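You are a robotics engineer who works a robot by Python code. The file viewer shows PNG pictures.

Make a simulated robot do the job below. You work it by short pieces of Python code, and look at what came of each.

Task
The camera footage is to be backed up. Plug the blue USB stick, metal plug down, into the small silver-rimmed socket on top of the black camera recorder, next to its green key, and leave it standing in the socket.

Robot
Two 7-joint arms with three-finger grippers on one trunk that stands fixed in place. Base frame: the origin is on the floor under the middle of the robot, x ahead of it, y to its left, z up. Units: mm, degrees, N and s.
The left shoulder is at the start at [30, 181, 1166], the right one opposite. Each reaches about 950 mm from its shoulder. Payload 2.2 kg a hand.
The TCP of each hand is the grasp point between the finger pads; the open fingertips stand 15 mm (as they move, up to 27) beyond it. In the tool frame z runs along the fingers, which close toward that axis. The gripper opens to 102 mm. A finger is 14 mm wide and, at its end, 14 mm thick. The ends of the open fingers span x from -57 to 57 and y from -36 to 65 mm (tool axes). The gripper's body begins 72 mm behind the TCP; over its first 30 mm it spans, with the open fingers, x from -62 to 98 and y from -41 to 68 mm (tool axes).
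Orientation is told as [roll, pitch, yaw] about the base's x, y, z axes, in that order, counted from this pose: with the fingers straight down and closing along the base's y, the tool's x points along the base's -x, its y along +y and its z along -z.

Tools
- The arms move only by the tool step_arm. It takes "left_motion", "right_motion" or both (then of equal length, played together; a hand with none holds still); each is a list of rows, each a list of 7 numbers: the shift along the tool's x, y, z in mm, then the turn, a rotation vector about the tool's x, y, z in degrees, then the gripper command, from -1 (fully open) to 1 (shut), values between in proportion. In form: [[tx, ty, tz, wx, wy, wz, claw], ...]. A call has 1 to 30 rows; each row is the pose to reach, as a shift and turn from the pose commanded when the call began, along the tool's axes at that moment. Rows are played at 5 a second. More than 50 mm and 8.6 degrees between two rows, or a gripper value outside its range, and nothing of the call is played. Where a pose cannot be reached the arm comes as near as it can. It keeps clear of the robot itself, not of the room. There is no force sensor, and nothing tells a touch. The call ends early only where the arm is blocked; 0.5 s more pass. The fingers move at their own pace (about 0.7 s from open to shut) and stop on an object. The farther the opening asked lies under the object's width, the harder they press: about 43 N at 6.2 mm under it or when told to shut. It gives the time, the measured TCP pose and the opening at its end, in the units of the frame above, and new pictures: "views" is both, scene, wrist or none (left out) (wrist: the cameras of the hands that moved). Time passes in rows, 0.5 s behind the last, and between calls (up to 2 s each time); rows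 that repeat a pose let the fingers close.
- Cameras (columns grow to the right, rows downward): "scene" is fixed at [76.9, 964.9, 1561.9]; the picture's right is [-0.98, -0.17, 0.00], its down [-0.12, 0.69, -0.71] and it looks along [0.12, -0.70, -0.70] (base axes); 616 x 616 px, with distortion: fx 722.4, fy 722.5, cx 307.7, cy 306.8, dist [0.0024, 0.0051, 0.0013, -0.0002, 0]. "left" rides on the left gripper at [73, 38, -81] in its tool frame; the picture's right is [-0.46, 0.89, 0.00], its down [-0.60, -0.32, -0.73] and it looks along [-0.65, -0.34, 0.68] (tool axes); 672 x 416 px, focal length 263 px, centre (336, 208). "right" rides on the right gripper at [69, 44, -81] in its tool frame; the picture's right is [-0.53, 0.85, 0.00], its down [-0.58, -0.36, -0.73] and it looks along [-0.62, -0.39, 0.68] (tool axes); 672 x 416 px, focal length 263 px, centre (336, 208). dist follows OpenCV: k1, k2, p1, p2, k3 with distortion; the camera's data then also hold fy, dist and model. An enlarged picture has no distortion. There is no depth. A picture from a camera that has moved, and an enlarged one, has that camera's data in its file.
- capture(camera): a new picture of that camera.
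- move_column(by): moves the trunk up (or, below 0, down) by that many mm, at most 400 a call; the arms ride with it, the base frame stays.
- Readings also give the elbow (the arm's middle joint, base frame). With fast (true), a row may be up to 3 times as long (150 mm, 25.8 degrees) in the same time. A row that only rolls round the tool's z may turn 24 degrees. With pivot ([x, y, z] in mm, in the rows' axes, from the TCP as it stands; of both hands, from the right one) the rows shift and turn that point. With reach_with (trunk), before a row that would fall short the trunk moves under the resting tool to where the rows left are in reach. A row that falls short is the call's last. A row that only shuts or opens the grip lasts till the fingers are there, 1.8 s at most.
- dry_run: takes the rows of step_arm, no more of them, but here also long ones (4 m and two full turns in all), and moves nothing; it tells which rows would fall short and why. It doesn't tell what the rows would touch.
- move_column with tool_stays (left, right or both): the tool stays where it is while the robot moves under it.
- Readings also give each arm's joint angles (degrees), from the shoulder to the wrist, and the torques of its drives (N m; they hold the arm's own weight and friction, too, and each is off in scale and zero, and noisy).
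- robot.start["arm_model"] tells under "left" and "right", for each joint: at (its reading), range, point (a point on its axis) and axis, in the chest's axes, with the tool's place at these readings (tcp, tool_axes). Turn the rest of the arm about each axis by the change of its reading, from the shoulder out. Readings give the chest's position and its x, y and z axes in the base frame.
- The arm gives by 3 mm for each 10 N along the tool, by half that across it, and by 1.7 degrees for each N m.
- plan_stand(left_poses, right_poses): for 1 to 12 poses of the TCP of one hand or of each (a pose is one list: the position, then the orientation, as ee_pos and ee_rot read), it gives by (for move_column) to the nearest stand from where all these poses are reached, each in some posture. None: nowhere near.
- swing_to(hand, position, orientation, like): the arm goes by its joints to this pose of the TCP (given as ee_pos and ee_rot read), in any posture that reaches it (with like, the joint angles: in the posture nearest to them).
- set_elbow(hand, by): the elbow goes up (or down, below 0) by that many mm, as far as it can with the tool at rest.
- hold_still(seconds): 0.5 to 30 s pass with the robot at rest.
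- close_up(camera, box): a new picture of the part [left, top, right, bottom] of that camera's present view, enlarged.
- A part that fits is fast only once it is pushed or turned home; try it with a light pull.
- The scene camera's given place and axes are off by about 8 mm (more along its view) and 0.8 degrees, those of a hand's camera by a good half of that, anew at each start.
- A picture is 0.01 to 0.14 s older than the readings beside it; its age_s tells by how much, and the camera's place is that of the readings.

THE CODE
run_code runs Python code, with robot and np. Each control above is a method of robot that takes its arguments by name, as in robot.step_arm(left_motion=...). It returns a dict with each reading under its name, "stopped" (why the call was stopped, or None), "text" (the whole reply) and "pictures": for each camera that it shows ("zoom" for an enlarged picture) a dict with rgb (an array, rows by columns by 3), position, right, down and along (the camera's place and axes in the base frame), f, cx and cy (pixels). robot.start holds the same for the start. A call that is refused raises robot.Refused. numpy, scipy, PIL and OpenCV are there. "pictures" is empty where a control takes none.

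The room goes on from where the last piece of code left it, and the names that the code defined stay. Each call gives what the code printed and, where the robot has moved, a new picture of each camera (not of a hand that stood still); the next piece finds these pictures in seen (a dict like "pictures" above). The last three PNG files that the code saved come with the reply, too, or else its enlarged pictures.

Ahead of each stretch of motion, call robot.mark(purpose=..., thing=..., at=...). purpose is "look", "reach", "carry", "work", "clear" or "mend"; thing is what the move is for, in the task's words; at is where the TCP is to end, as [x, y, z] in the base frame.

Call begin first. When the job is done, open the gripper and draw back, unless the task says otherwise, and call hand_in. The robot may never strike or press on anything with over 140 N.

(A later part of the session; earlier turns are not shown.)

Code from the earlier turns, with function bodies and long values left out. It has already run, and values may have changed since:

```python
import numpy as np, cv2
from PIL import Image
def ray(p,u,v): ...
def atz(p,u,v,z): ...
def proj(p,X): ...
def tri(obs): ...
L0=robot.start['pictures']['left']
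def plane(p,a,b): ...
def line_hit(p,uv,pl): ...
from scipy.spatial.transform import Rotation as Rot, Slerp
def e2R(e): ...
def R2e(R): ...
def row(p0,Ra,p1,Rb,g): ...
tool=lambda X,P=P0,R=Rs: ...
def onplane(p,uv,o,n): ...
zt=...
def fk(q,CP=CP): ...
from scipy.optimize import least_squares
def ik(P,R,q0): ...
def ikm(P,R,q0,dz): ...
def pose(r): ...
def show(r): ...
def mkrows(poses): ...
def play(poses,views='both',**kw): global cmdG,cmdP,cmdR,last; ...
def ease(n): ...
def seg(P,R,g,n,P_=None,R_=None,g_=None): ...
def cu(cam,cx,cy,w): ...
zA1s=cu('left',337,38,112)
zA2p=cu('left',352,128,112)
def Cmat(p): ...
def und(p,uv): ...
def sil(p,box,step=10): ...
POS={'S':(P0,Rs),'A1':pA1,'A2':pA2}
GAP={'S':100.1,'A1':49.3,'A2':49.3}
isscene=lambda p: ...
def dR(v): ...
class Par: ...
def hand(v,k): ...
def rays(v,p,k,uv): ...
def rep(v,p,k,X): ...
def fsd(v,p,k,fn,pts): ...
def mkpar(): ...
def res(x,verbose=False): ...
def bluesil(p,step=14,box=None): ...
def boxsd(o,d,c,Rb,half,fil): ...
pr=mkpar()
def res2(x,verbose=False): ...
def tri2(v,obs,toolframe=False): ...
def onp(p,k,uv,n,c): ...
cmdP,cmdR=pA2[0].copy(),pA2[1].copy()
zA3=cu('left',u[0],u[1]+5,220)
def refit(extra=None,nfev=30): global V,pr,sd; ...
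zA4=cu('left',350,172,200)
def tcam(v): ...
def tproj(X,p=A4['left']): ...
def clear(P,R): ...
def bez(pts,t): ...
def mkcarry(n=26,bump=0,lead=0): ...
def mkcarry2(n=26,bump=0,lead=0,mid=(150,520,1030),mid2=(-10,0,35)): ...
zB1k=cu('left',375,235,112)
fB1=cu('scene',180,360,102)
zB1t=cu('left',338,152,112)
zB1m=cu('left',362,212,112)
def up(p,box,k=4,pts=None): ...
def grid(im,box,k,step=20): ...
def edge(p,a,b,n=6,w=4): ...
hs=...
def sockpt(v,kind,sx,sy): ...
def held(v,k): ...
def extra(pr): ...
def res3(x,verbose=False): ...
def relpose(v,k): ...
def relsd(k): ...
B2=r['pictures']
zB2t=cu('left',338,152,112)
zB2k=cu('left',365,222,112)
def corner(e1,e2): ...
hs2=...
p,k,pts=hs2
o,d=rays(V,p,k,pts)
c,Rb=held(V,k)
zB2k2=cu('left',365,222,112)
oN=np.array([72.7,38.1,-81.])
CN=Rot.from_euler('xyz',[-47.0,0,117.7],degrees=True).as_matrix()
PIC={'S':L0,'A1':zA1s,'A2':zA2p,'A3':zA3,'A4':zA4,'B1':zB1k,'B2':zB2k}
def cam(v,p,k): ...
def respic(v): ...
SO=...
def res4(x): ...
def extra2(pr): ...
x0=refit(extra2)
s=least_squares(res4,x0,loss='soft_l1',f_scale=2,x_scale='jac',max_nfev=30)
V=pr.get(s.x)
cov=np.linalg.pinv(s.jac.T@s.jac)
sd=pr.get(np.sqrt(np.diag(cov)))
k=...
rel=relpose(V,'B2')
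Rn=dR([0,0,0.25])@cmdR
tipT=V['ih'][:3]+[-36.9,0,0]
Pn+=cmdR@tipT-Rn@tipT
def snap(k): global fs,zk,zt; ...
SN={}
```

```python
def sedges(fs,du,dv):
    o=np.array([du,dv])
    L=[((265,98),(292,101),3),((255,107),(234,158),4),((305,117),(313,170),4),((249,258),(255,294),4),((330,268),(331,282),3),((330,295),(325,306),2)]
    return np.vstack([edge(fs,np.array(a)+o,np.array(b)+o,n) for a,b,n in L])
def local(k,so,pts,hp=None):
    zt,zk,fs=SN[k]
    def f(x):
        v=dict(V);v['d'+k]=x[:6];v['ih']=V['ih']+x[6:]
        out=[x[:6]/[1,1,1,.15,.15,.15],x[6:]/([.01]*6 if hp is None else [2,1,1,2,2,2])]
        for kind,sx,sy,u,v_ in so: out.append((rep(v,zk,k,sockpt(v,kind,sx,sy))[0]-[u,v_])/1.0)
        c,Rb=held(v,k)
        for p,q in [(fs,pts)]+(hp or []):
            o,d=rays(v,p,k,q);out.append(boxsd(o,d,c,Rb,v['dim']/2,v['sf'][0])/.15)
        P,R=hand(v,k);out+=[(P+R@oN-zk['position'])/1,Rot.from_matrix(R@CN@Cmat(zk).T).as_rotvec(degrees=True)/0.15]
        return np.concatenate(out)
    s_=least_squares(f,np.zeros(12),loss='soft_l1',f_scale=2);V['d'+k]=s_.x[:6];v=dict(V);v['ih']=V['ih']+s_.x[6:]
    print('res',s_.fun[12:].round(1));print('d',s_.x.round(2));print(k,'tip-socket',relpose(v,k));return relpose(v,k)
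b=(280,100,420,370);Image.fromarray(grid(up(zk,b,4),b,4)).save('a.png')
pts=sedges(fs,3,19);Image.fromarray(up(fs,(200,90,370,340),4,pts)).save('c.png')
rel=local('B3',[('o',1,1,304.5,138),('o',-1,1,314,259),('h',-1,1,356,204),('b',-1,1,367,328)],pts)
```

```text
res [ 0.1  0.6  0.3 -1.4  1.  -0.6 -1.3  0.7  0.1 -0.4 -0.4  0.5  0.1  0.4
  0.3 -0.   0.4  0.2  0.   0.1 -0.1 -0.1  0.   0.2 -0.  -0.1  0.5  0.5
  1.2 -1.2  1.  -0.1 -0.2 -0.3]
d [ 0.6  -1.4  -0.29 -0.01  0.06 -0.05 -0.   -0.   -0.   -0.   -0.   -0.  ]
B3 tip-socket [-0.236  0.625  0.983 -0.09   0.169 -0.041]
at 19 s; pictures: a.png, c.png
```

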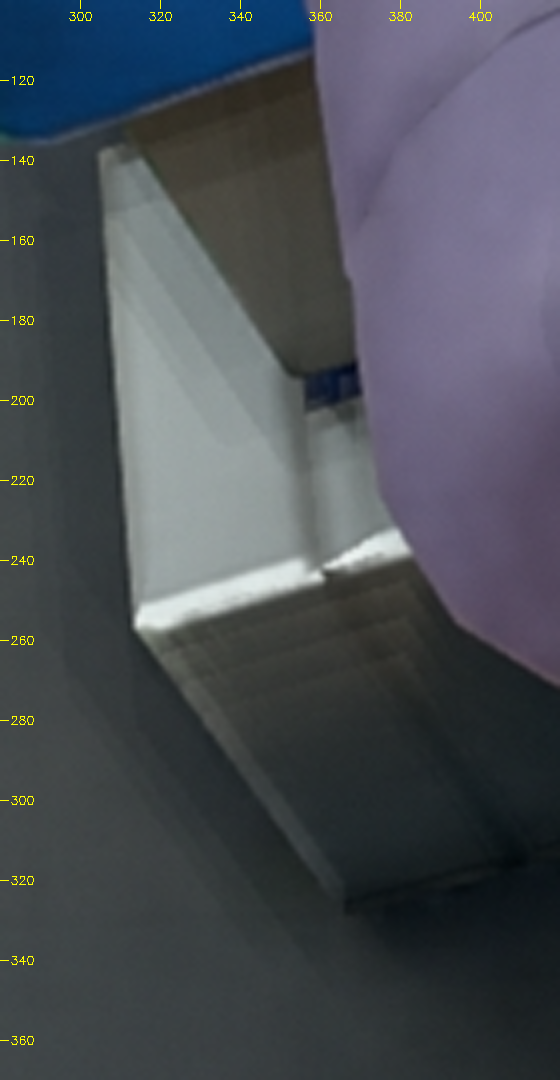

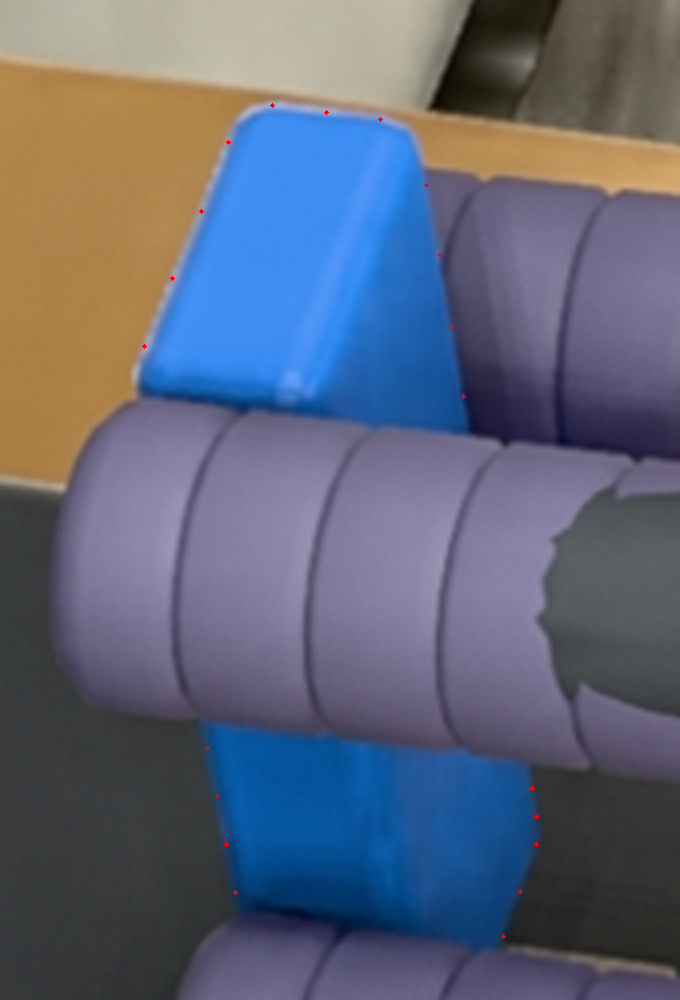

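```python
Pn=cmdP+np.array([0.2,-0.55,0])
robot.mark(purpose='work',thing='blue USB stick into the socket',at=[float(Pn[0]),float(Pn[1]),float(Pn[2]-15)])
r=play([(Pn+[0,0,-0.3],cmdR,1.0),(Pn+[0,0,-1.5],cmdR,1.0),(Pn+[0,0,-3.5],cmdR,1.0),(Pn+[0,0,-6],cmdR,1.0)])
snap('B4')
```

```text
{'stopped': None, 'time_s': 19.7, 'left_ee_pos': [284.7, 474.9, 963.1], 'left_ee_rot': [25.8, 89.7, -153.7], 'left_finger_gap': 24.8, 'left_joint angles': [85.2, -12.7, 40.3, 121.1, -85.5, -87.2, -168.9], 'left_joint torques': [-0.22, -11.97, -9.65, -2.68, 0.21, -1.51, -0.08], 'chest position': [2.1, 1.6, 1012.8]}
by readings [-0.738 -0.103 -5.257 -0.104  0.119  0.149]
at 20 s; pictures: scene, left, 098_zoom.png, 099_zoom.png, 100_zoom.png
```

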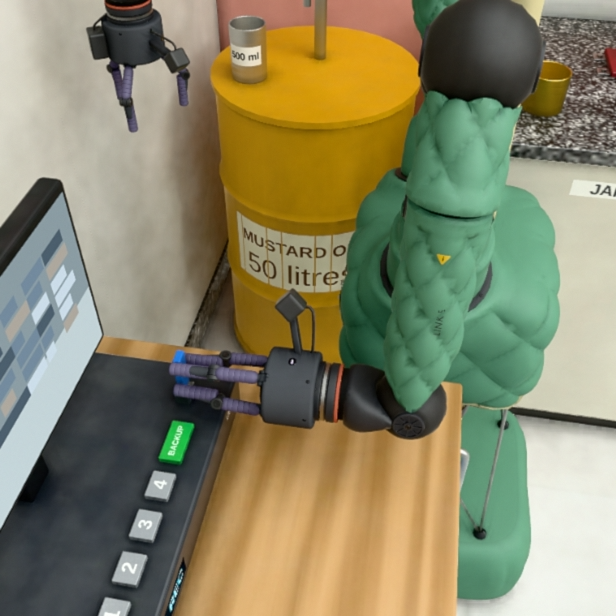

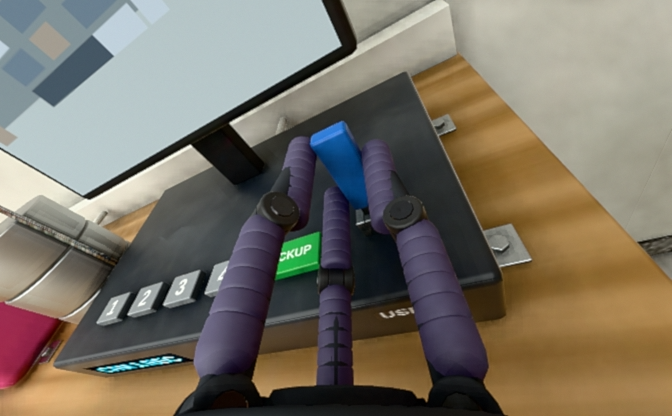

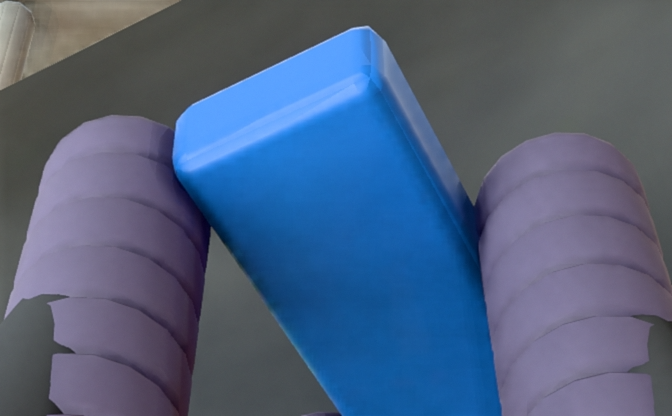

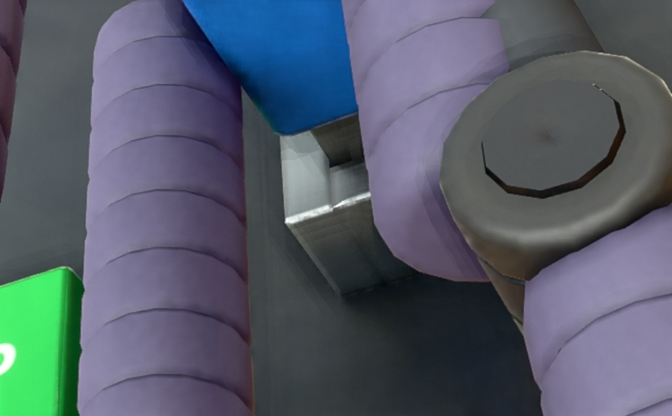

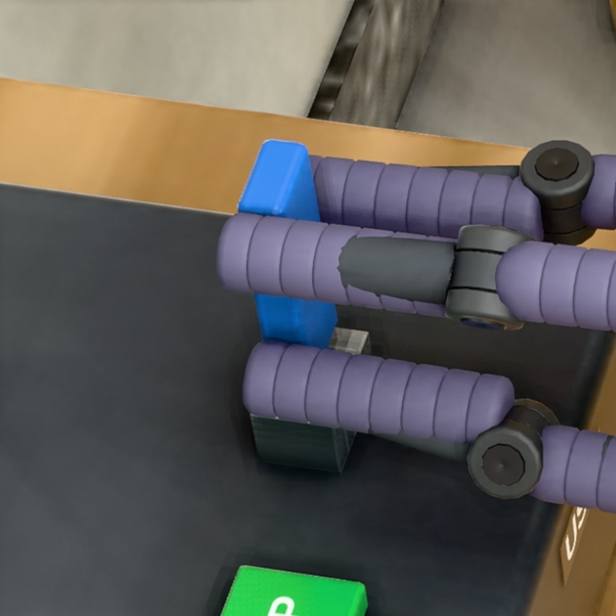

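```python
Pn=cmdP.copy()
r=play([(Pn+[0,0,-dz],cmdR,1.0) for dz in (2,4.5,6.5,8,9)])
snap('B5')
```

```text
{'stopped': None, 'time_s': 20.9, 'left_ee_pos': [286.1, 474.6, 957.8], 'left_ee_rot': [163.4, 89.9, -16.2], 'left_finger_gap': 24.8, 'left_joint angles': [85.2, -11.6, 41.2, 120.3, -85.4, -87.8, -170.1], 'left_joint torques': [0.41, -8.59, -6.78, -1.55, -0.15, 0.75, -0.06], 'chest position': [1.7, 1.1, 1013.6]}
by readings [  0.91   -0.37  -10.416   0.     -0.246   0.049]
at 21 s; pictures: scene, left, 103_zoom.png, 104_zoom.png, 105_zoom.png
```

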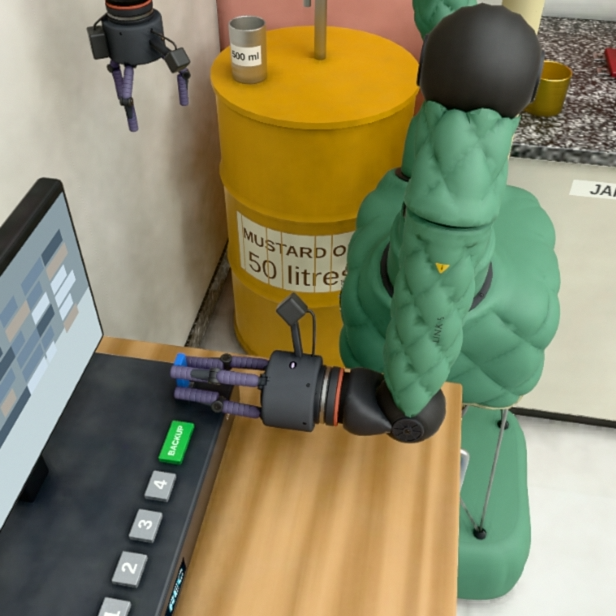

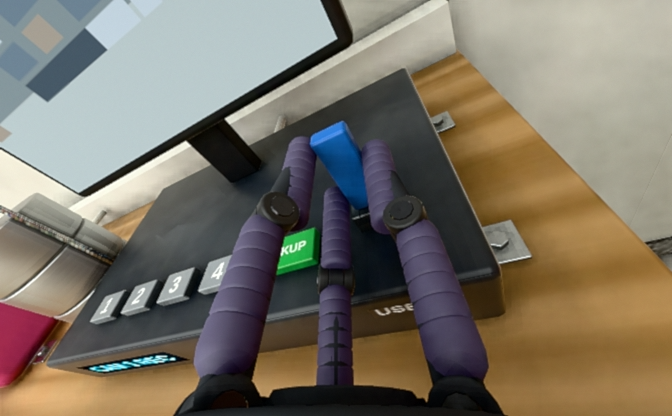

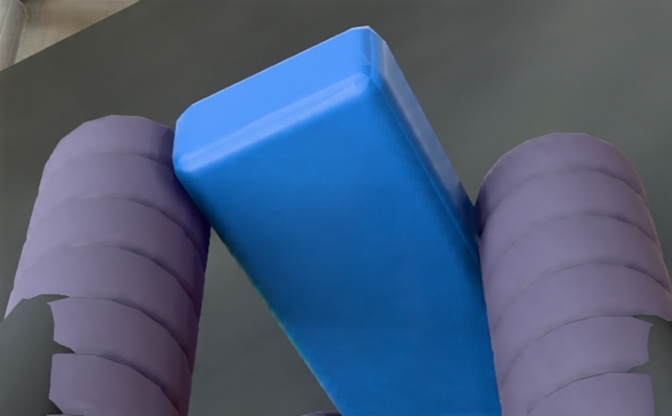

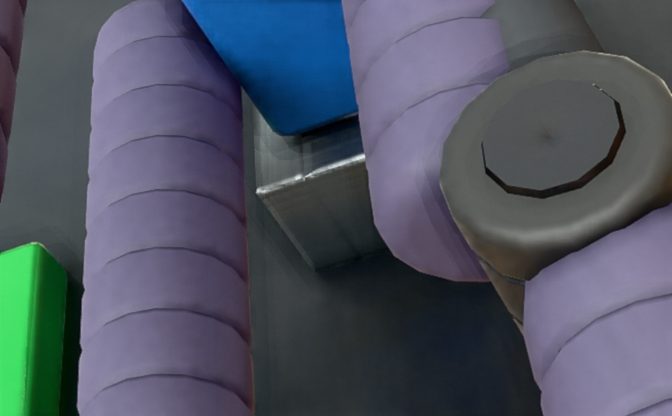

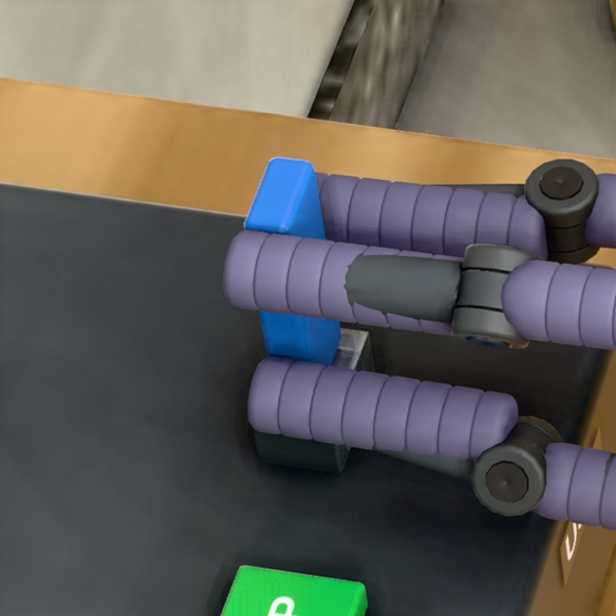

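```python
b=(230,90,400,290);Image.fromarray(grid(up(zk,b,5),b,5)).save('a.png')
def sedges2(fs,o,o2):
    L=[((265,98),(292,101),3),((255,107),(234,158),4),((305,117),(313,170),4)];L2=[((249,258),(255,294),4),((330,268),(331,280),3),((329,297),(326,304),2)]
    return np.vstack([edge(fs,np.array(a)+o,np.array(b)+o,n) for a,b,n in L]+[edge(fs,np.array(a)+o2,np.array(b)+o2,n) for a,b,n in L2])
pts=sedges2(fs,np.array([12,59]),np.array([11,58]));Image.fromarray(up(fs,(210,130,390,400),4,pts)).save('c.png')
rel=local('B5',[('o',-1,1,256.5,193),('b',-1,1,315,270)],pts)
pts4=sedges2(SN['B4'][2],np.array([7,43]),np.array([7,43]))
rel=local('B4',[('o',-1,1,285,223),('b',-1,1,341,297),('h',-1,1,329.5,166.5)],pts4)
```

```text
res [ 0.6 -0.1 -0.4  1.6  0.6  1.1  0.6  0.4  0.4 -0.4  0.8 -0.2  0.4 -0.2
 -0.2  0.2  0.4  0.7  0.6 -0.1 -0.4 -0.4  6.   1.   0.3 -1.7 -0.8  0.4
  1.5 -0.2]
d [-1.04  0.35 -0.13  0.03  0.1  -0.01  0.    0.    0.   -0.   -0.    0.  ]
B5 tip-socket [  0.061  -0.117 -10.931   0.04   -0.153  -0.007]
res [ 0.6 -0.4 -1.   0.2  0.4  0.7  0.8  0.8  0.3  0.9  0.9  0.3  0.   0.1
  0.1 -0.1 -0.1  0.   0.4  0.6  0.7 -0.5 -0.3 -0.2  7.6  8.4  1.  -2.3
  1.6  0.7  0.4 -0. ]
d [ 0.52  0.66  0.09  0.02  0.16 -0.08  0.    0.    0.   -0.   -0.    0.  ]
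B4 tip-socket [-0.082  0.419 -5.573 -0.075  0.275  0.021]
at 21 s; pictures: a.png, c.png
```

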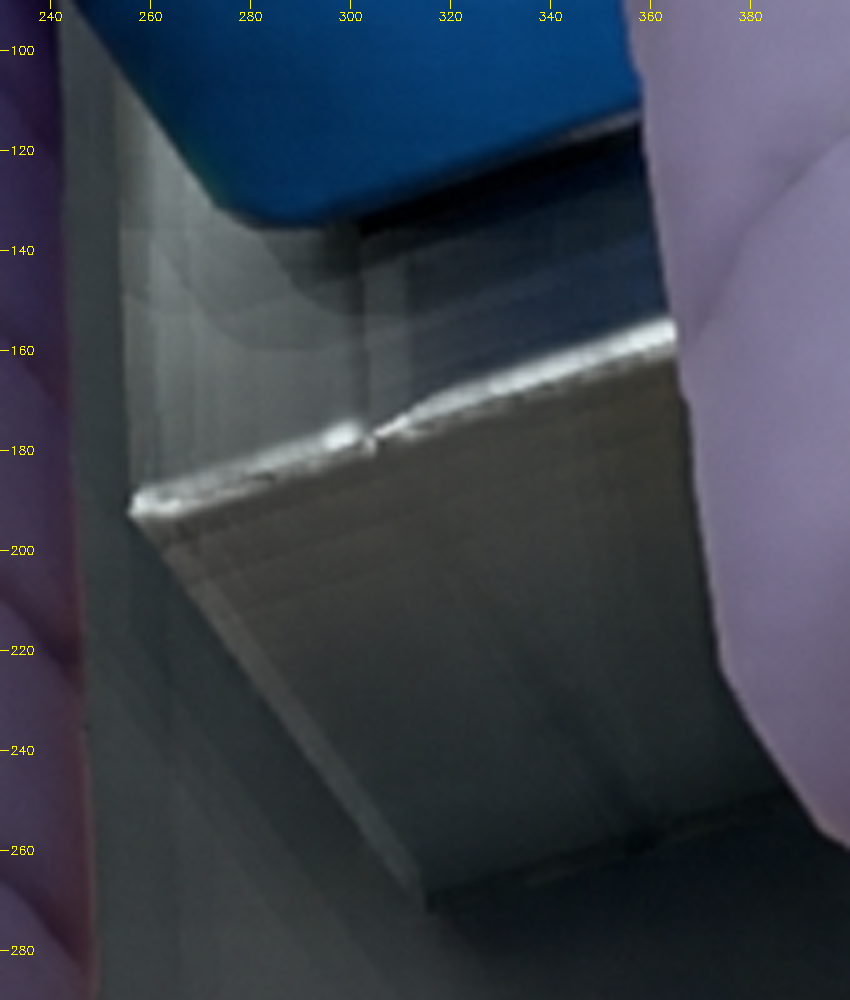

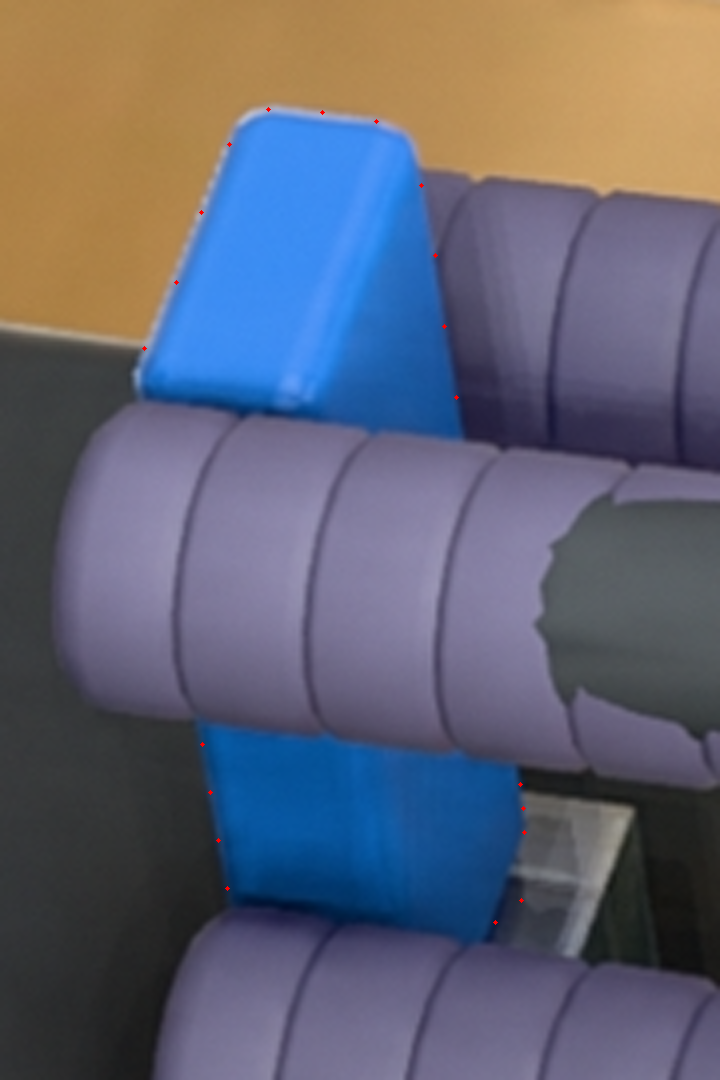

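```python
Pn=cmdP.copy()
r=play([(Pn+[0,0,-dz],cmdR,1.0) for dz in (1.5,3,4.5)])
snap('B6')
b=(230,90,400,290);Image.fromarray(np.hstack([grid(up(SN[k][1],b,4),b,4) for k in('B5','B6')])).save('a.png')
b=(210,130,390,480);Image.fromarray(np.hstack([grid(up(SN[k][2],b,3),b,3) for k in('B5','B6')])).save('b.png')
```

```text
{'stopped': None, 'time_s': 21.8, 'left_ee_pos': [284.2, 475.3, 958.0], 'left_ee_rot': [-164.0, 88.7, 16.3], 'left_finger_gap': 24.8, 'left_joint angles': [85.2, -10.8, 41.7, 119.7, -85.3, -88.8, -171.0], 'left_joint torques': [1.8, -4.58, -3.31, -0.84, -0.57, 4.3, -0.23], 'chest position': [1.1, -0.3, 1013.1]}
by readings [-0.195  0.564 -9.767  0.394 -1.397 -0.051]
at 22 s; pictures: scene, left, a.png, b.png
```

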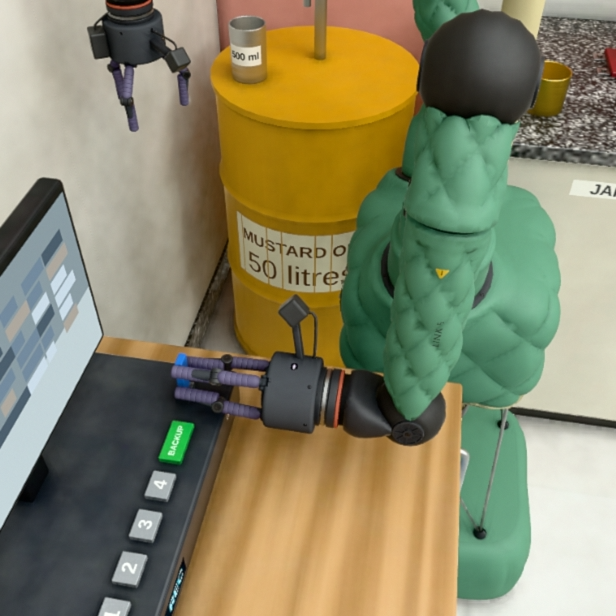

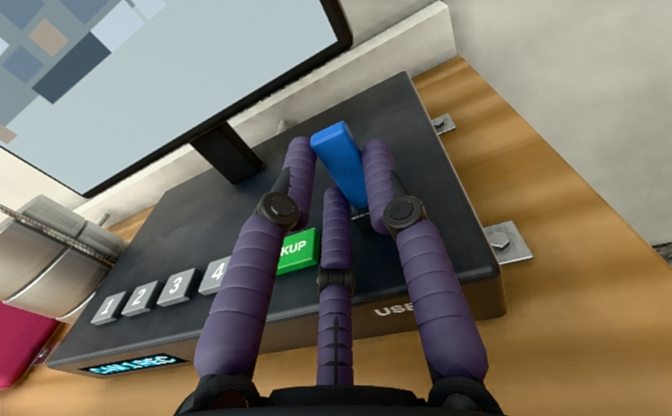

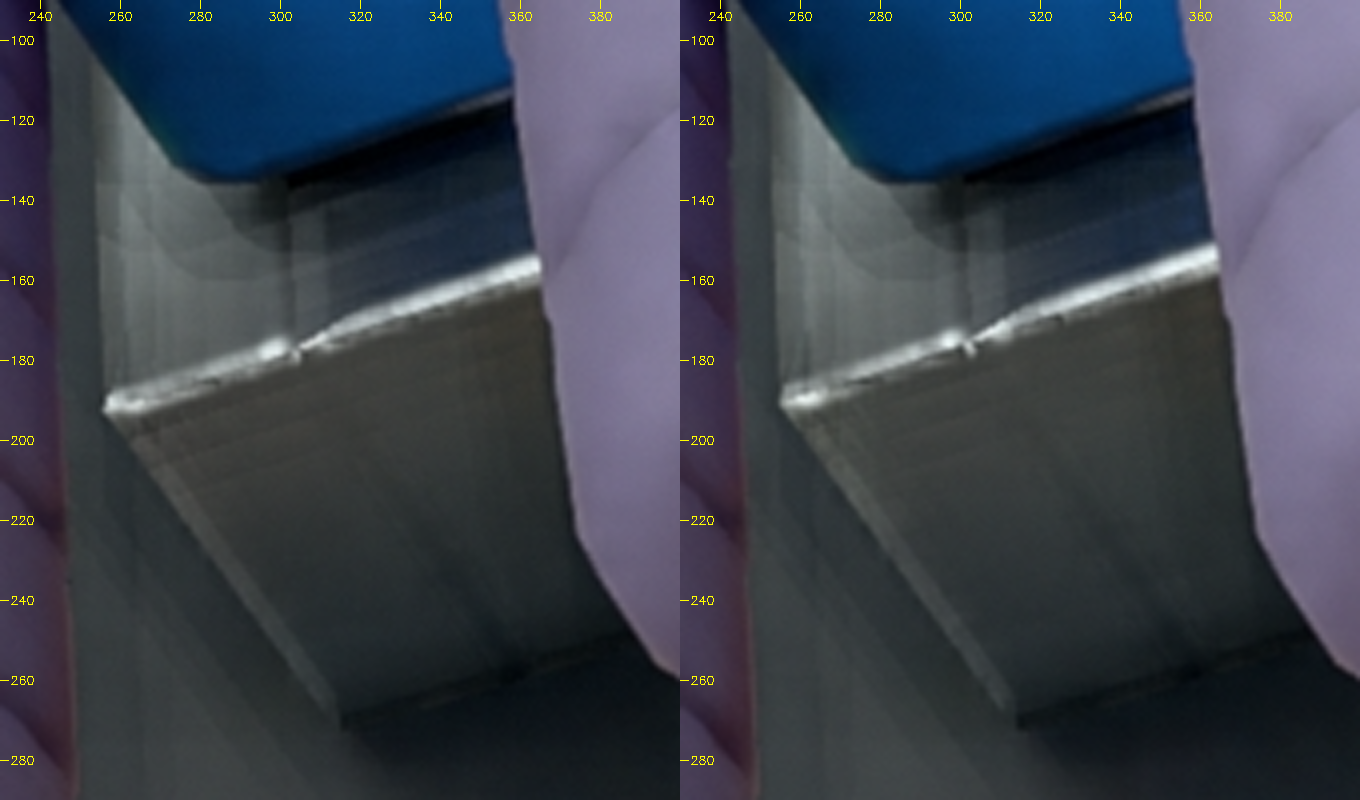

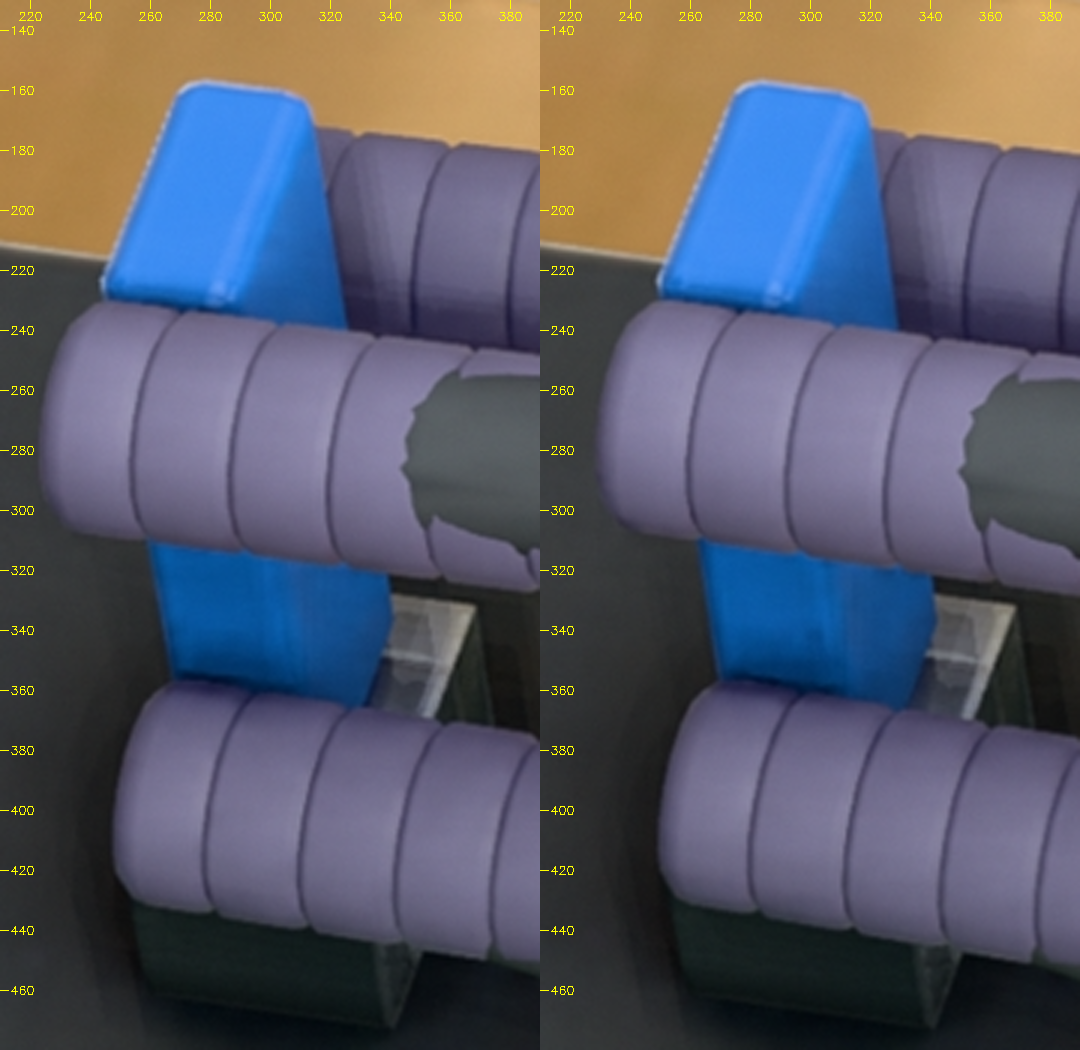

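```python
Pn=cmdP.copy()
r=play([(Pn+[0,0,dz],cmdR,1.0) for dz in (3,6,8.3,9.6)])
snap('B7')
b=(230,90,400,290);Image.fromarray(np.hstack([grid(up(SN[k][1],b,4),b,4) for k in('B5','B7')])).save('a.png')
b=(210,130,390,480);Image.fromarray(np.hstack([grid(up(SN[k][2],b,3),b,3) for k in('B5','B7')])).save('b.png')
```

```text
{'stopped': None, 'time_s': 23.0, 'left_ee_pos': [285.1, 475.6, 959.3], 'left_ee_rot': [-14.3, 89.8, 165.9], 'left_finger_gap': 24.8, 'left_joint angles': [85.2, -12.1, 41.0, 120.5, -85.6, -87.4, -169.7], 'left_joint torques': [-0.52, -12.51, -10.06, -2.57, 0.43, -1.48, -0.04], 'chest position': [2.3, 0.9, 1014.2]}
by readings [-0.312  0.602 -9.042  0.076  0.044 -0.151]
at 23 s; pictures: scene, left, a.png, b.png
```

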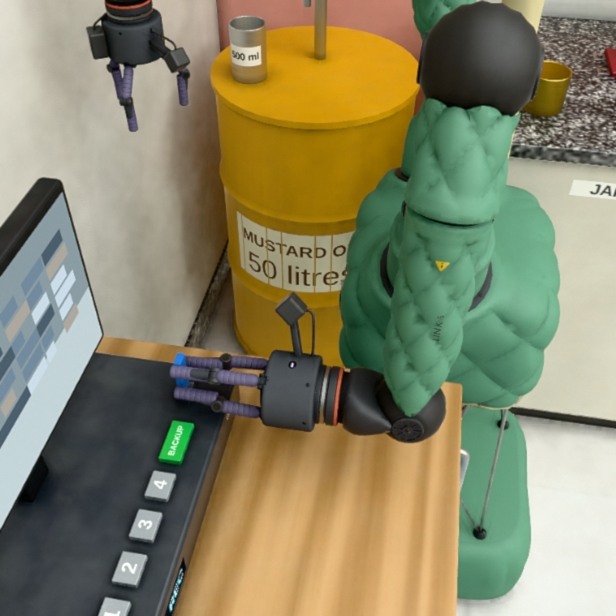

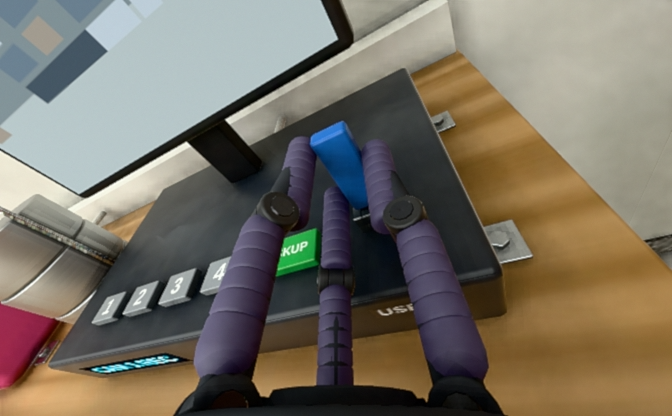

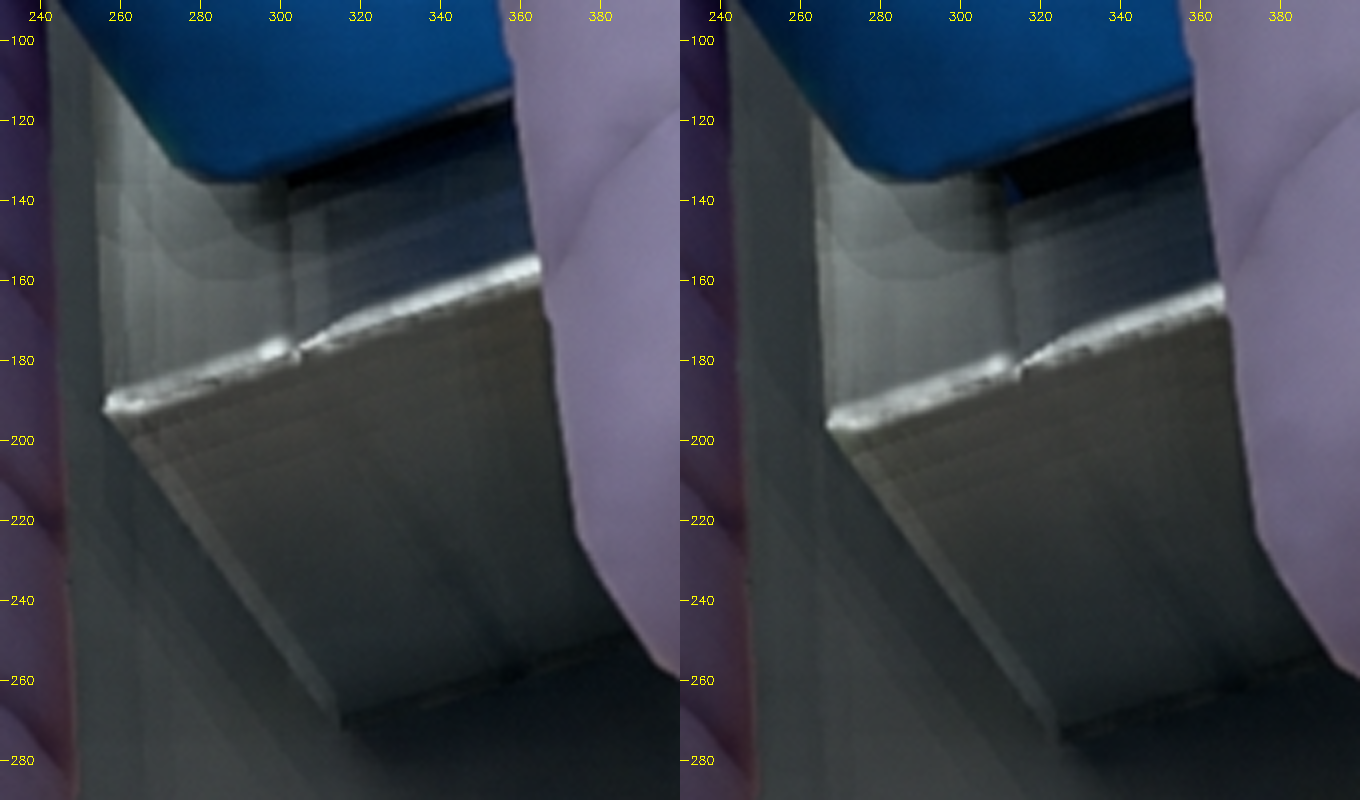

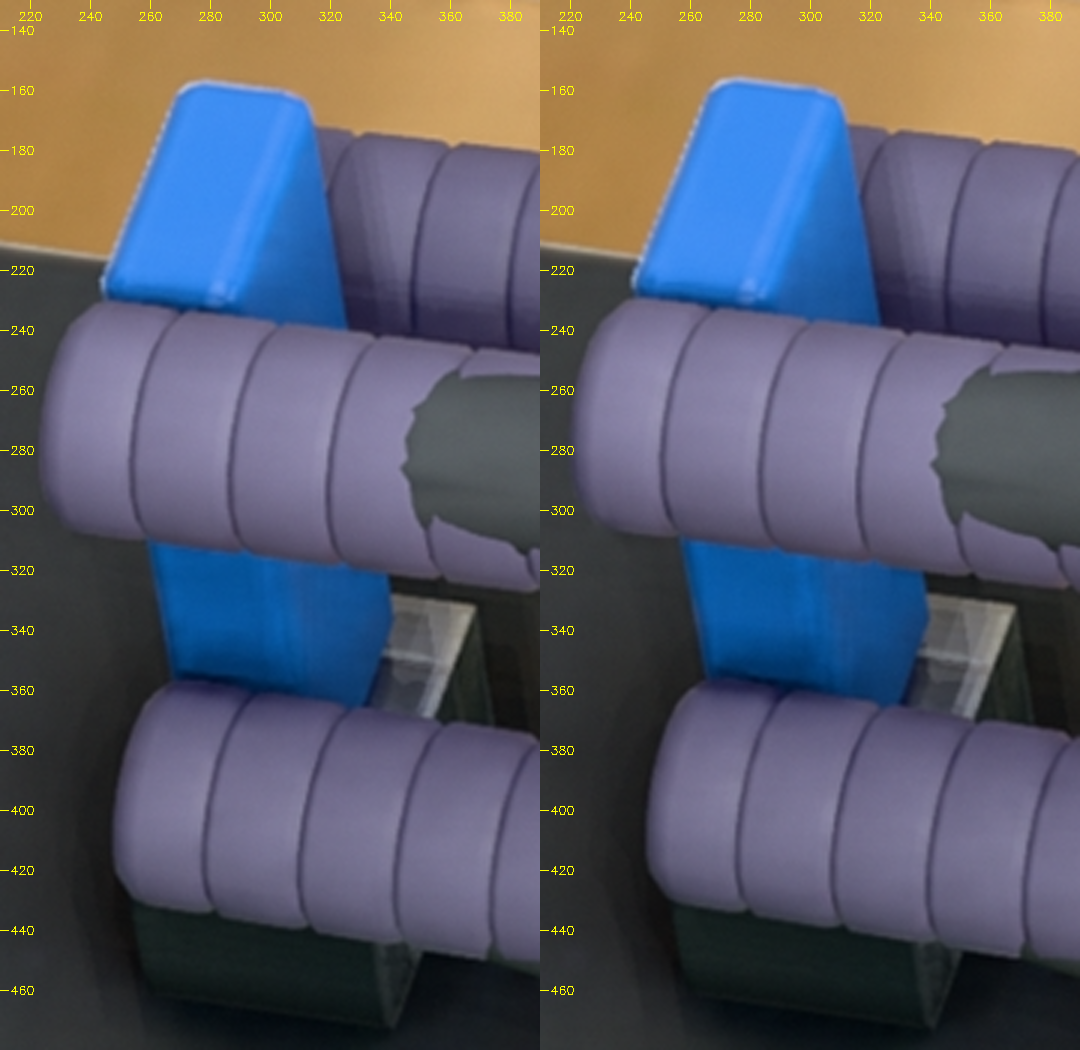

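```python
b=(295,440,375,520)
im=up(fB1,b,10);im=np.clip((im/255.)**0.6*255,0,255).astype(np.uint8)
for dep in (0,9,10,11,12,13.7):
    X=sockpt(V,'h',1,-1)-[0,0,dep];u,v=rep(V,fB1,None,X)[0];print(dep,round(u,1),round(v,1))
    cv2.circle(im,(int((u-b[0])*10),int((v-b[1])*10)),3,(255,0,0),-1);cv2.putText(im,str(dep),(int((u-b[0])*10)+8,int((v-b[1])*10)+4),0,.45,(255,255,0))
Image.fromarray(im).save('a.png')
zt,zk,fs=SN['B7']
rel=local('B7',[('o',-1,1,266.5,197.5),('b',-1,1,324,274),('h',-1,1,311.5,142)],sedges2(fs,np.array([9,58]),np.array([9,57])))
```

```text
0 329.5 453.6
9 334.9 484.1
10 335.5 487.5
11 336.1 490.8
12 336.7 494.2
13.7 337.7 499.8
res [ 0.2 -0.1 -0.4  1.2  0.4 -0.9  0.3 -0.2  0.2  0.2  0.4 -0.5  0.3 -0.
  0.5  0.1 -0.   0.2  0.2  0.2  0.5  0.  -0.3 -0.5  1.   0.7  0.3 -1.3
 -0.3 -0.1  0.3 -0.5]
d [ 0.18 -0.05 -0.69  0.02  0.04  0.01  0.   -0.    0.   -0.   -0.    0.  ]
B7 tip-socket [  0.108   0.461 -10.092   0.114   0.071  -0.182]
at 23 s; pictures: a.png
```

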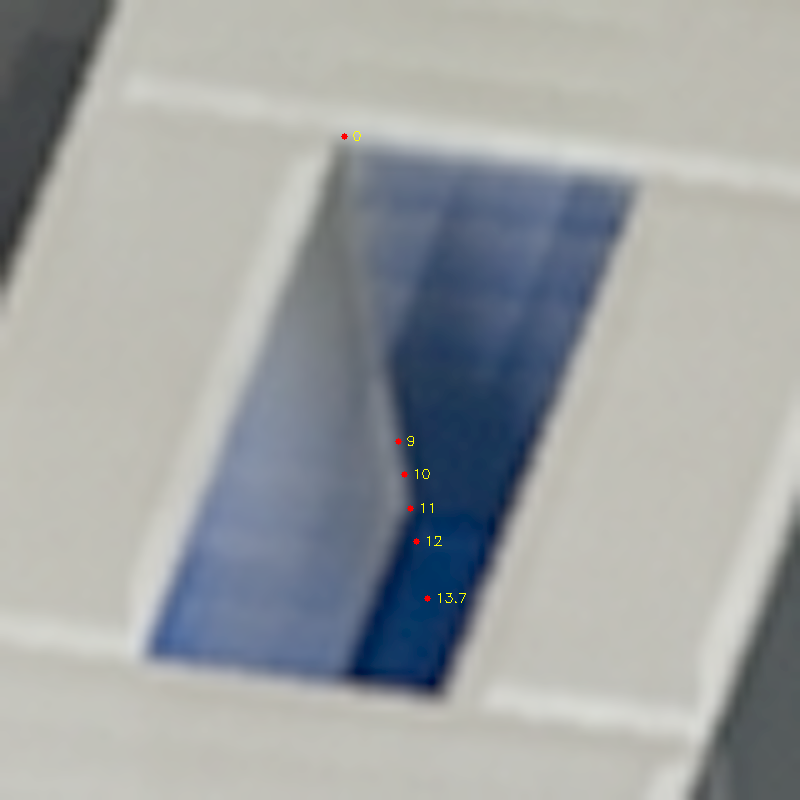

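```python
Pn=cmdP+np.array([0,-0.2,-2.0])
r=play([(cmdP+[0,-0.1,-1.1],cmdR,1.0),(Pn,cmdR,1.0)],views=None)
robot.mark(purpose='clear',thing='blue USB stick',at=[float(Pn[0]-85),float(Pn[1]),float(Pn[2]+65)])
r=play([(Pn,cmdR,0.29)])
snap('B8')
```

```text
{'stopped': None, 'time_s': 23.6, 'left_ee_pos': [285.4, 475.5, 958.2], 'left_ee_rot': [-52.0, 89.9, 128.3], 'left_finger_gap': 24.8, 'left_joint angles': [85.2, -11.9, 41.2, 120.3, -85.5, -87.6, -170.0], 'left_joint torques': [-0.27, -11.59, -9.51, -3.0, 0.25, -1.25, -0.06], 'chest position': [2.3, 1.0, 1014.3]}
{'stopped': None, 'time_s': 24.4, 'left_ee_pos': [285.7, 475.5, 957.4], 'left_ee_rot': [5.7, 89.9, -174.0], 'left_finger_gap': 34.4, 'left_joint angles': [85.1, -11.8, 41.2, 120.3, -85.5, -87.5, -170.0], 'left_joint torques': [-0.29, -12.51, -10.14, -2.44, 0.22, -1.49, 0.0], 'chest position': [2.3, 1.0, 1014.3]}
by readings [  0.364   0.501 -10.898   0.017  -0.05   -0.051]
at 24 s; pictures: scene, left, 119_zoom.png, 120_zoom.png, 121_zoom.png
```

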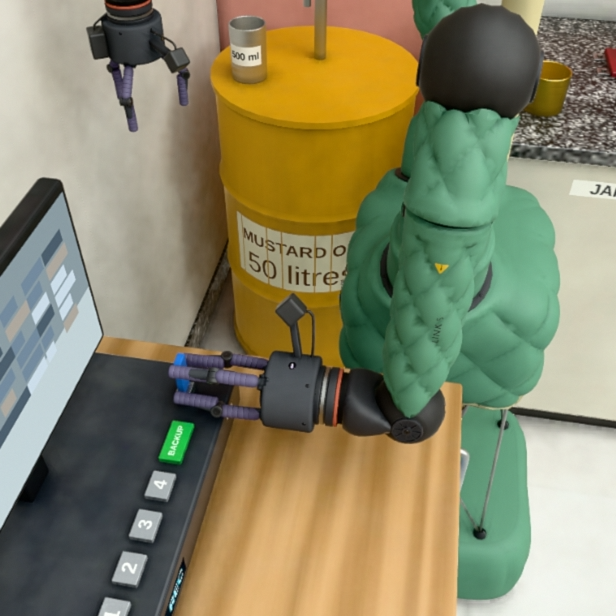

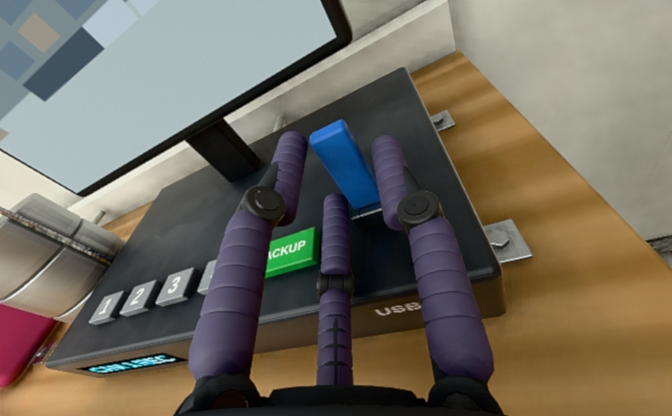

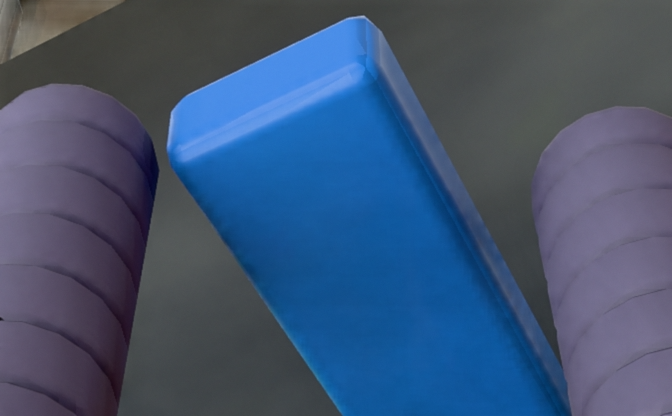

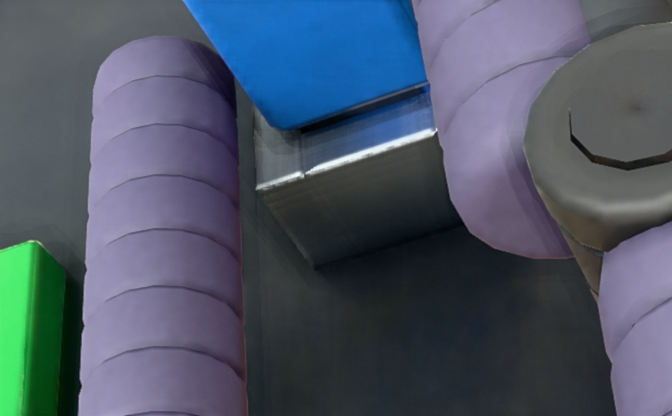

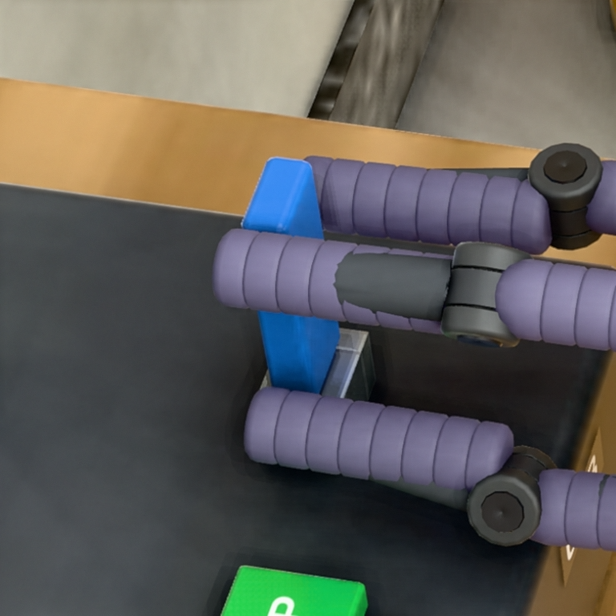

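```python
Pn=cmdP.copy()
offs=[(-4,0,0.5,.29),(-12,0,1.5,.29),(-24,0,5,.29),(-39,0,14,.29),(-54,0,28,.1),(-68,0,44,-.3),(-78,0,57,-.7),(-83,0,63,-1),(-85,0,65,-1)]
ps=[(Pn+np.array(o[:3]),cmdR,o[3]) for o in offs]
t=robot.dry_run(left_motion=mkrows(ps))['text'];print(t);assert 'every row' in t
robot.mark(purpose='clear',thing='blue USB stick',at=[float(x) for x in ps[-1][0]])
r=play(ps)
POS['C']=pose(r);V['dC']=np.zeros(6)
fC=cu('scene',184,378,102)
u=rep(V,r['pictures']['left'],'C',V['so'][:3]+[0,0,18])[0];print(u)
zC=cu('left',u[0],u[1],150)
```

```text
every row is in reach
{'stopped': None, 'time_s': 26.6, 'left_ee_pos': [201.2, 476.1, 1022.6], 'left_ee_rot': [157.3, 90.1, -22.8], 'left_finger_gap': 99.5, 'left_joint angles': [102.5, -19.9, 35.6, 123.5, -99.4, -98.2, -160.0], 'left_joint torques': [0.46, -9.91, -9.9, -3.74, 0.46, -1.49, 0.02], 'chest position': [2.1, 0.8, 1014.3]}
[381.995 168.116]
at 27 s; pictures: scene, left, 125_zoom.png, 126_zoom.png
```

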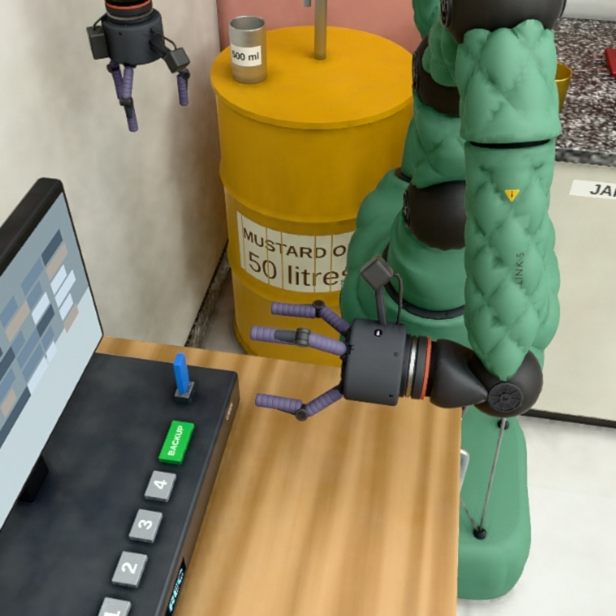

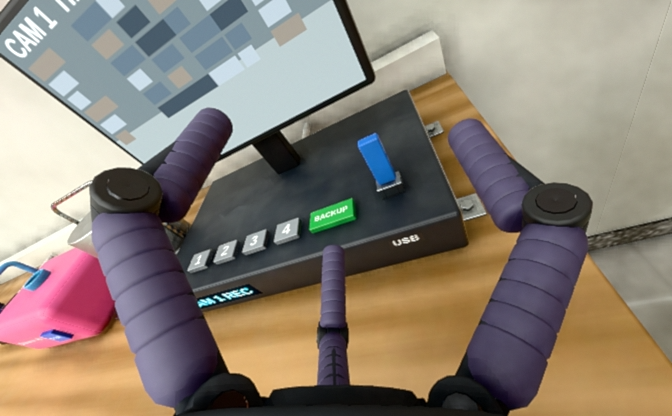

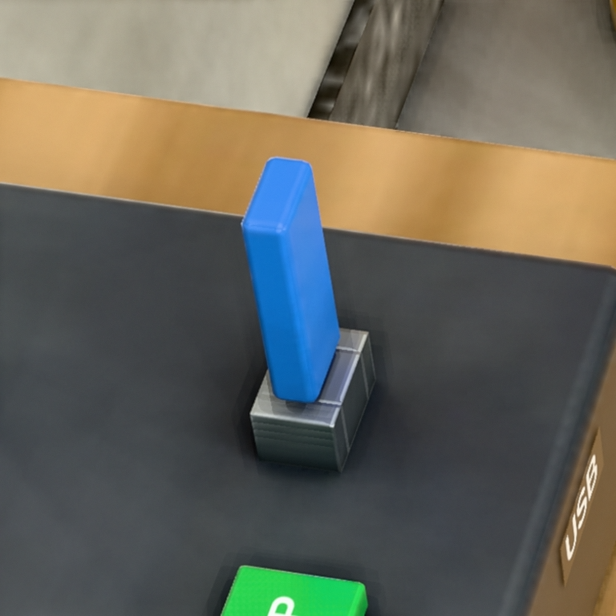

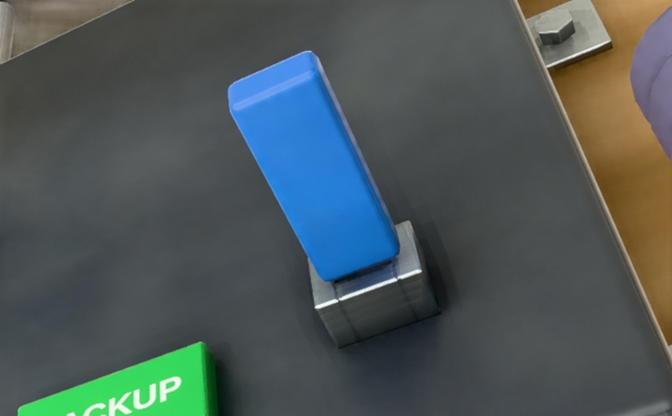

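Request:
hand_in()

```text
Handed in.
```

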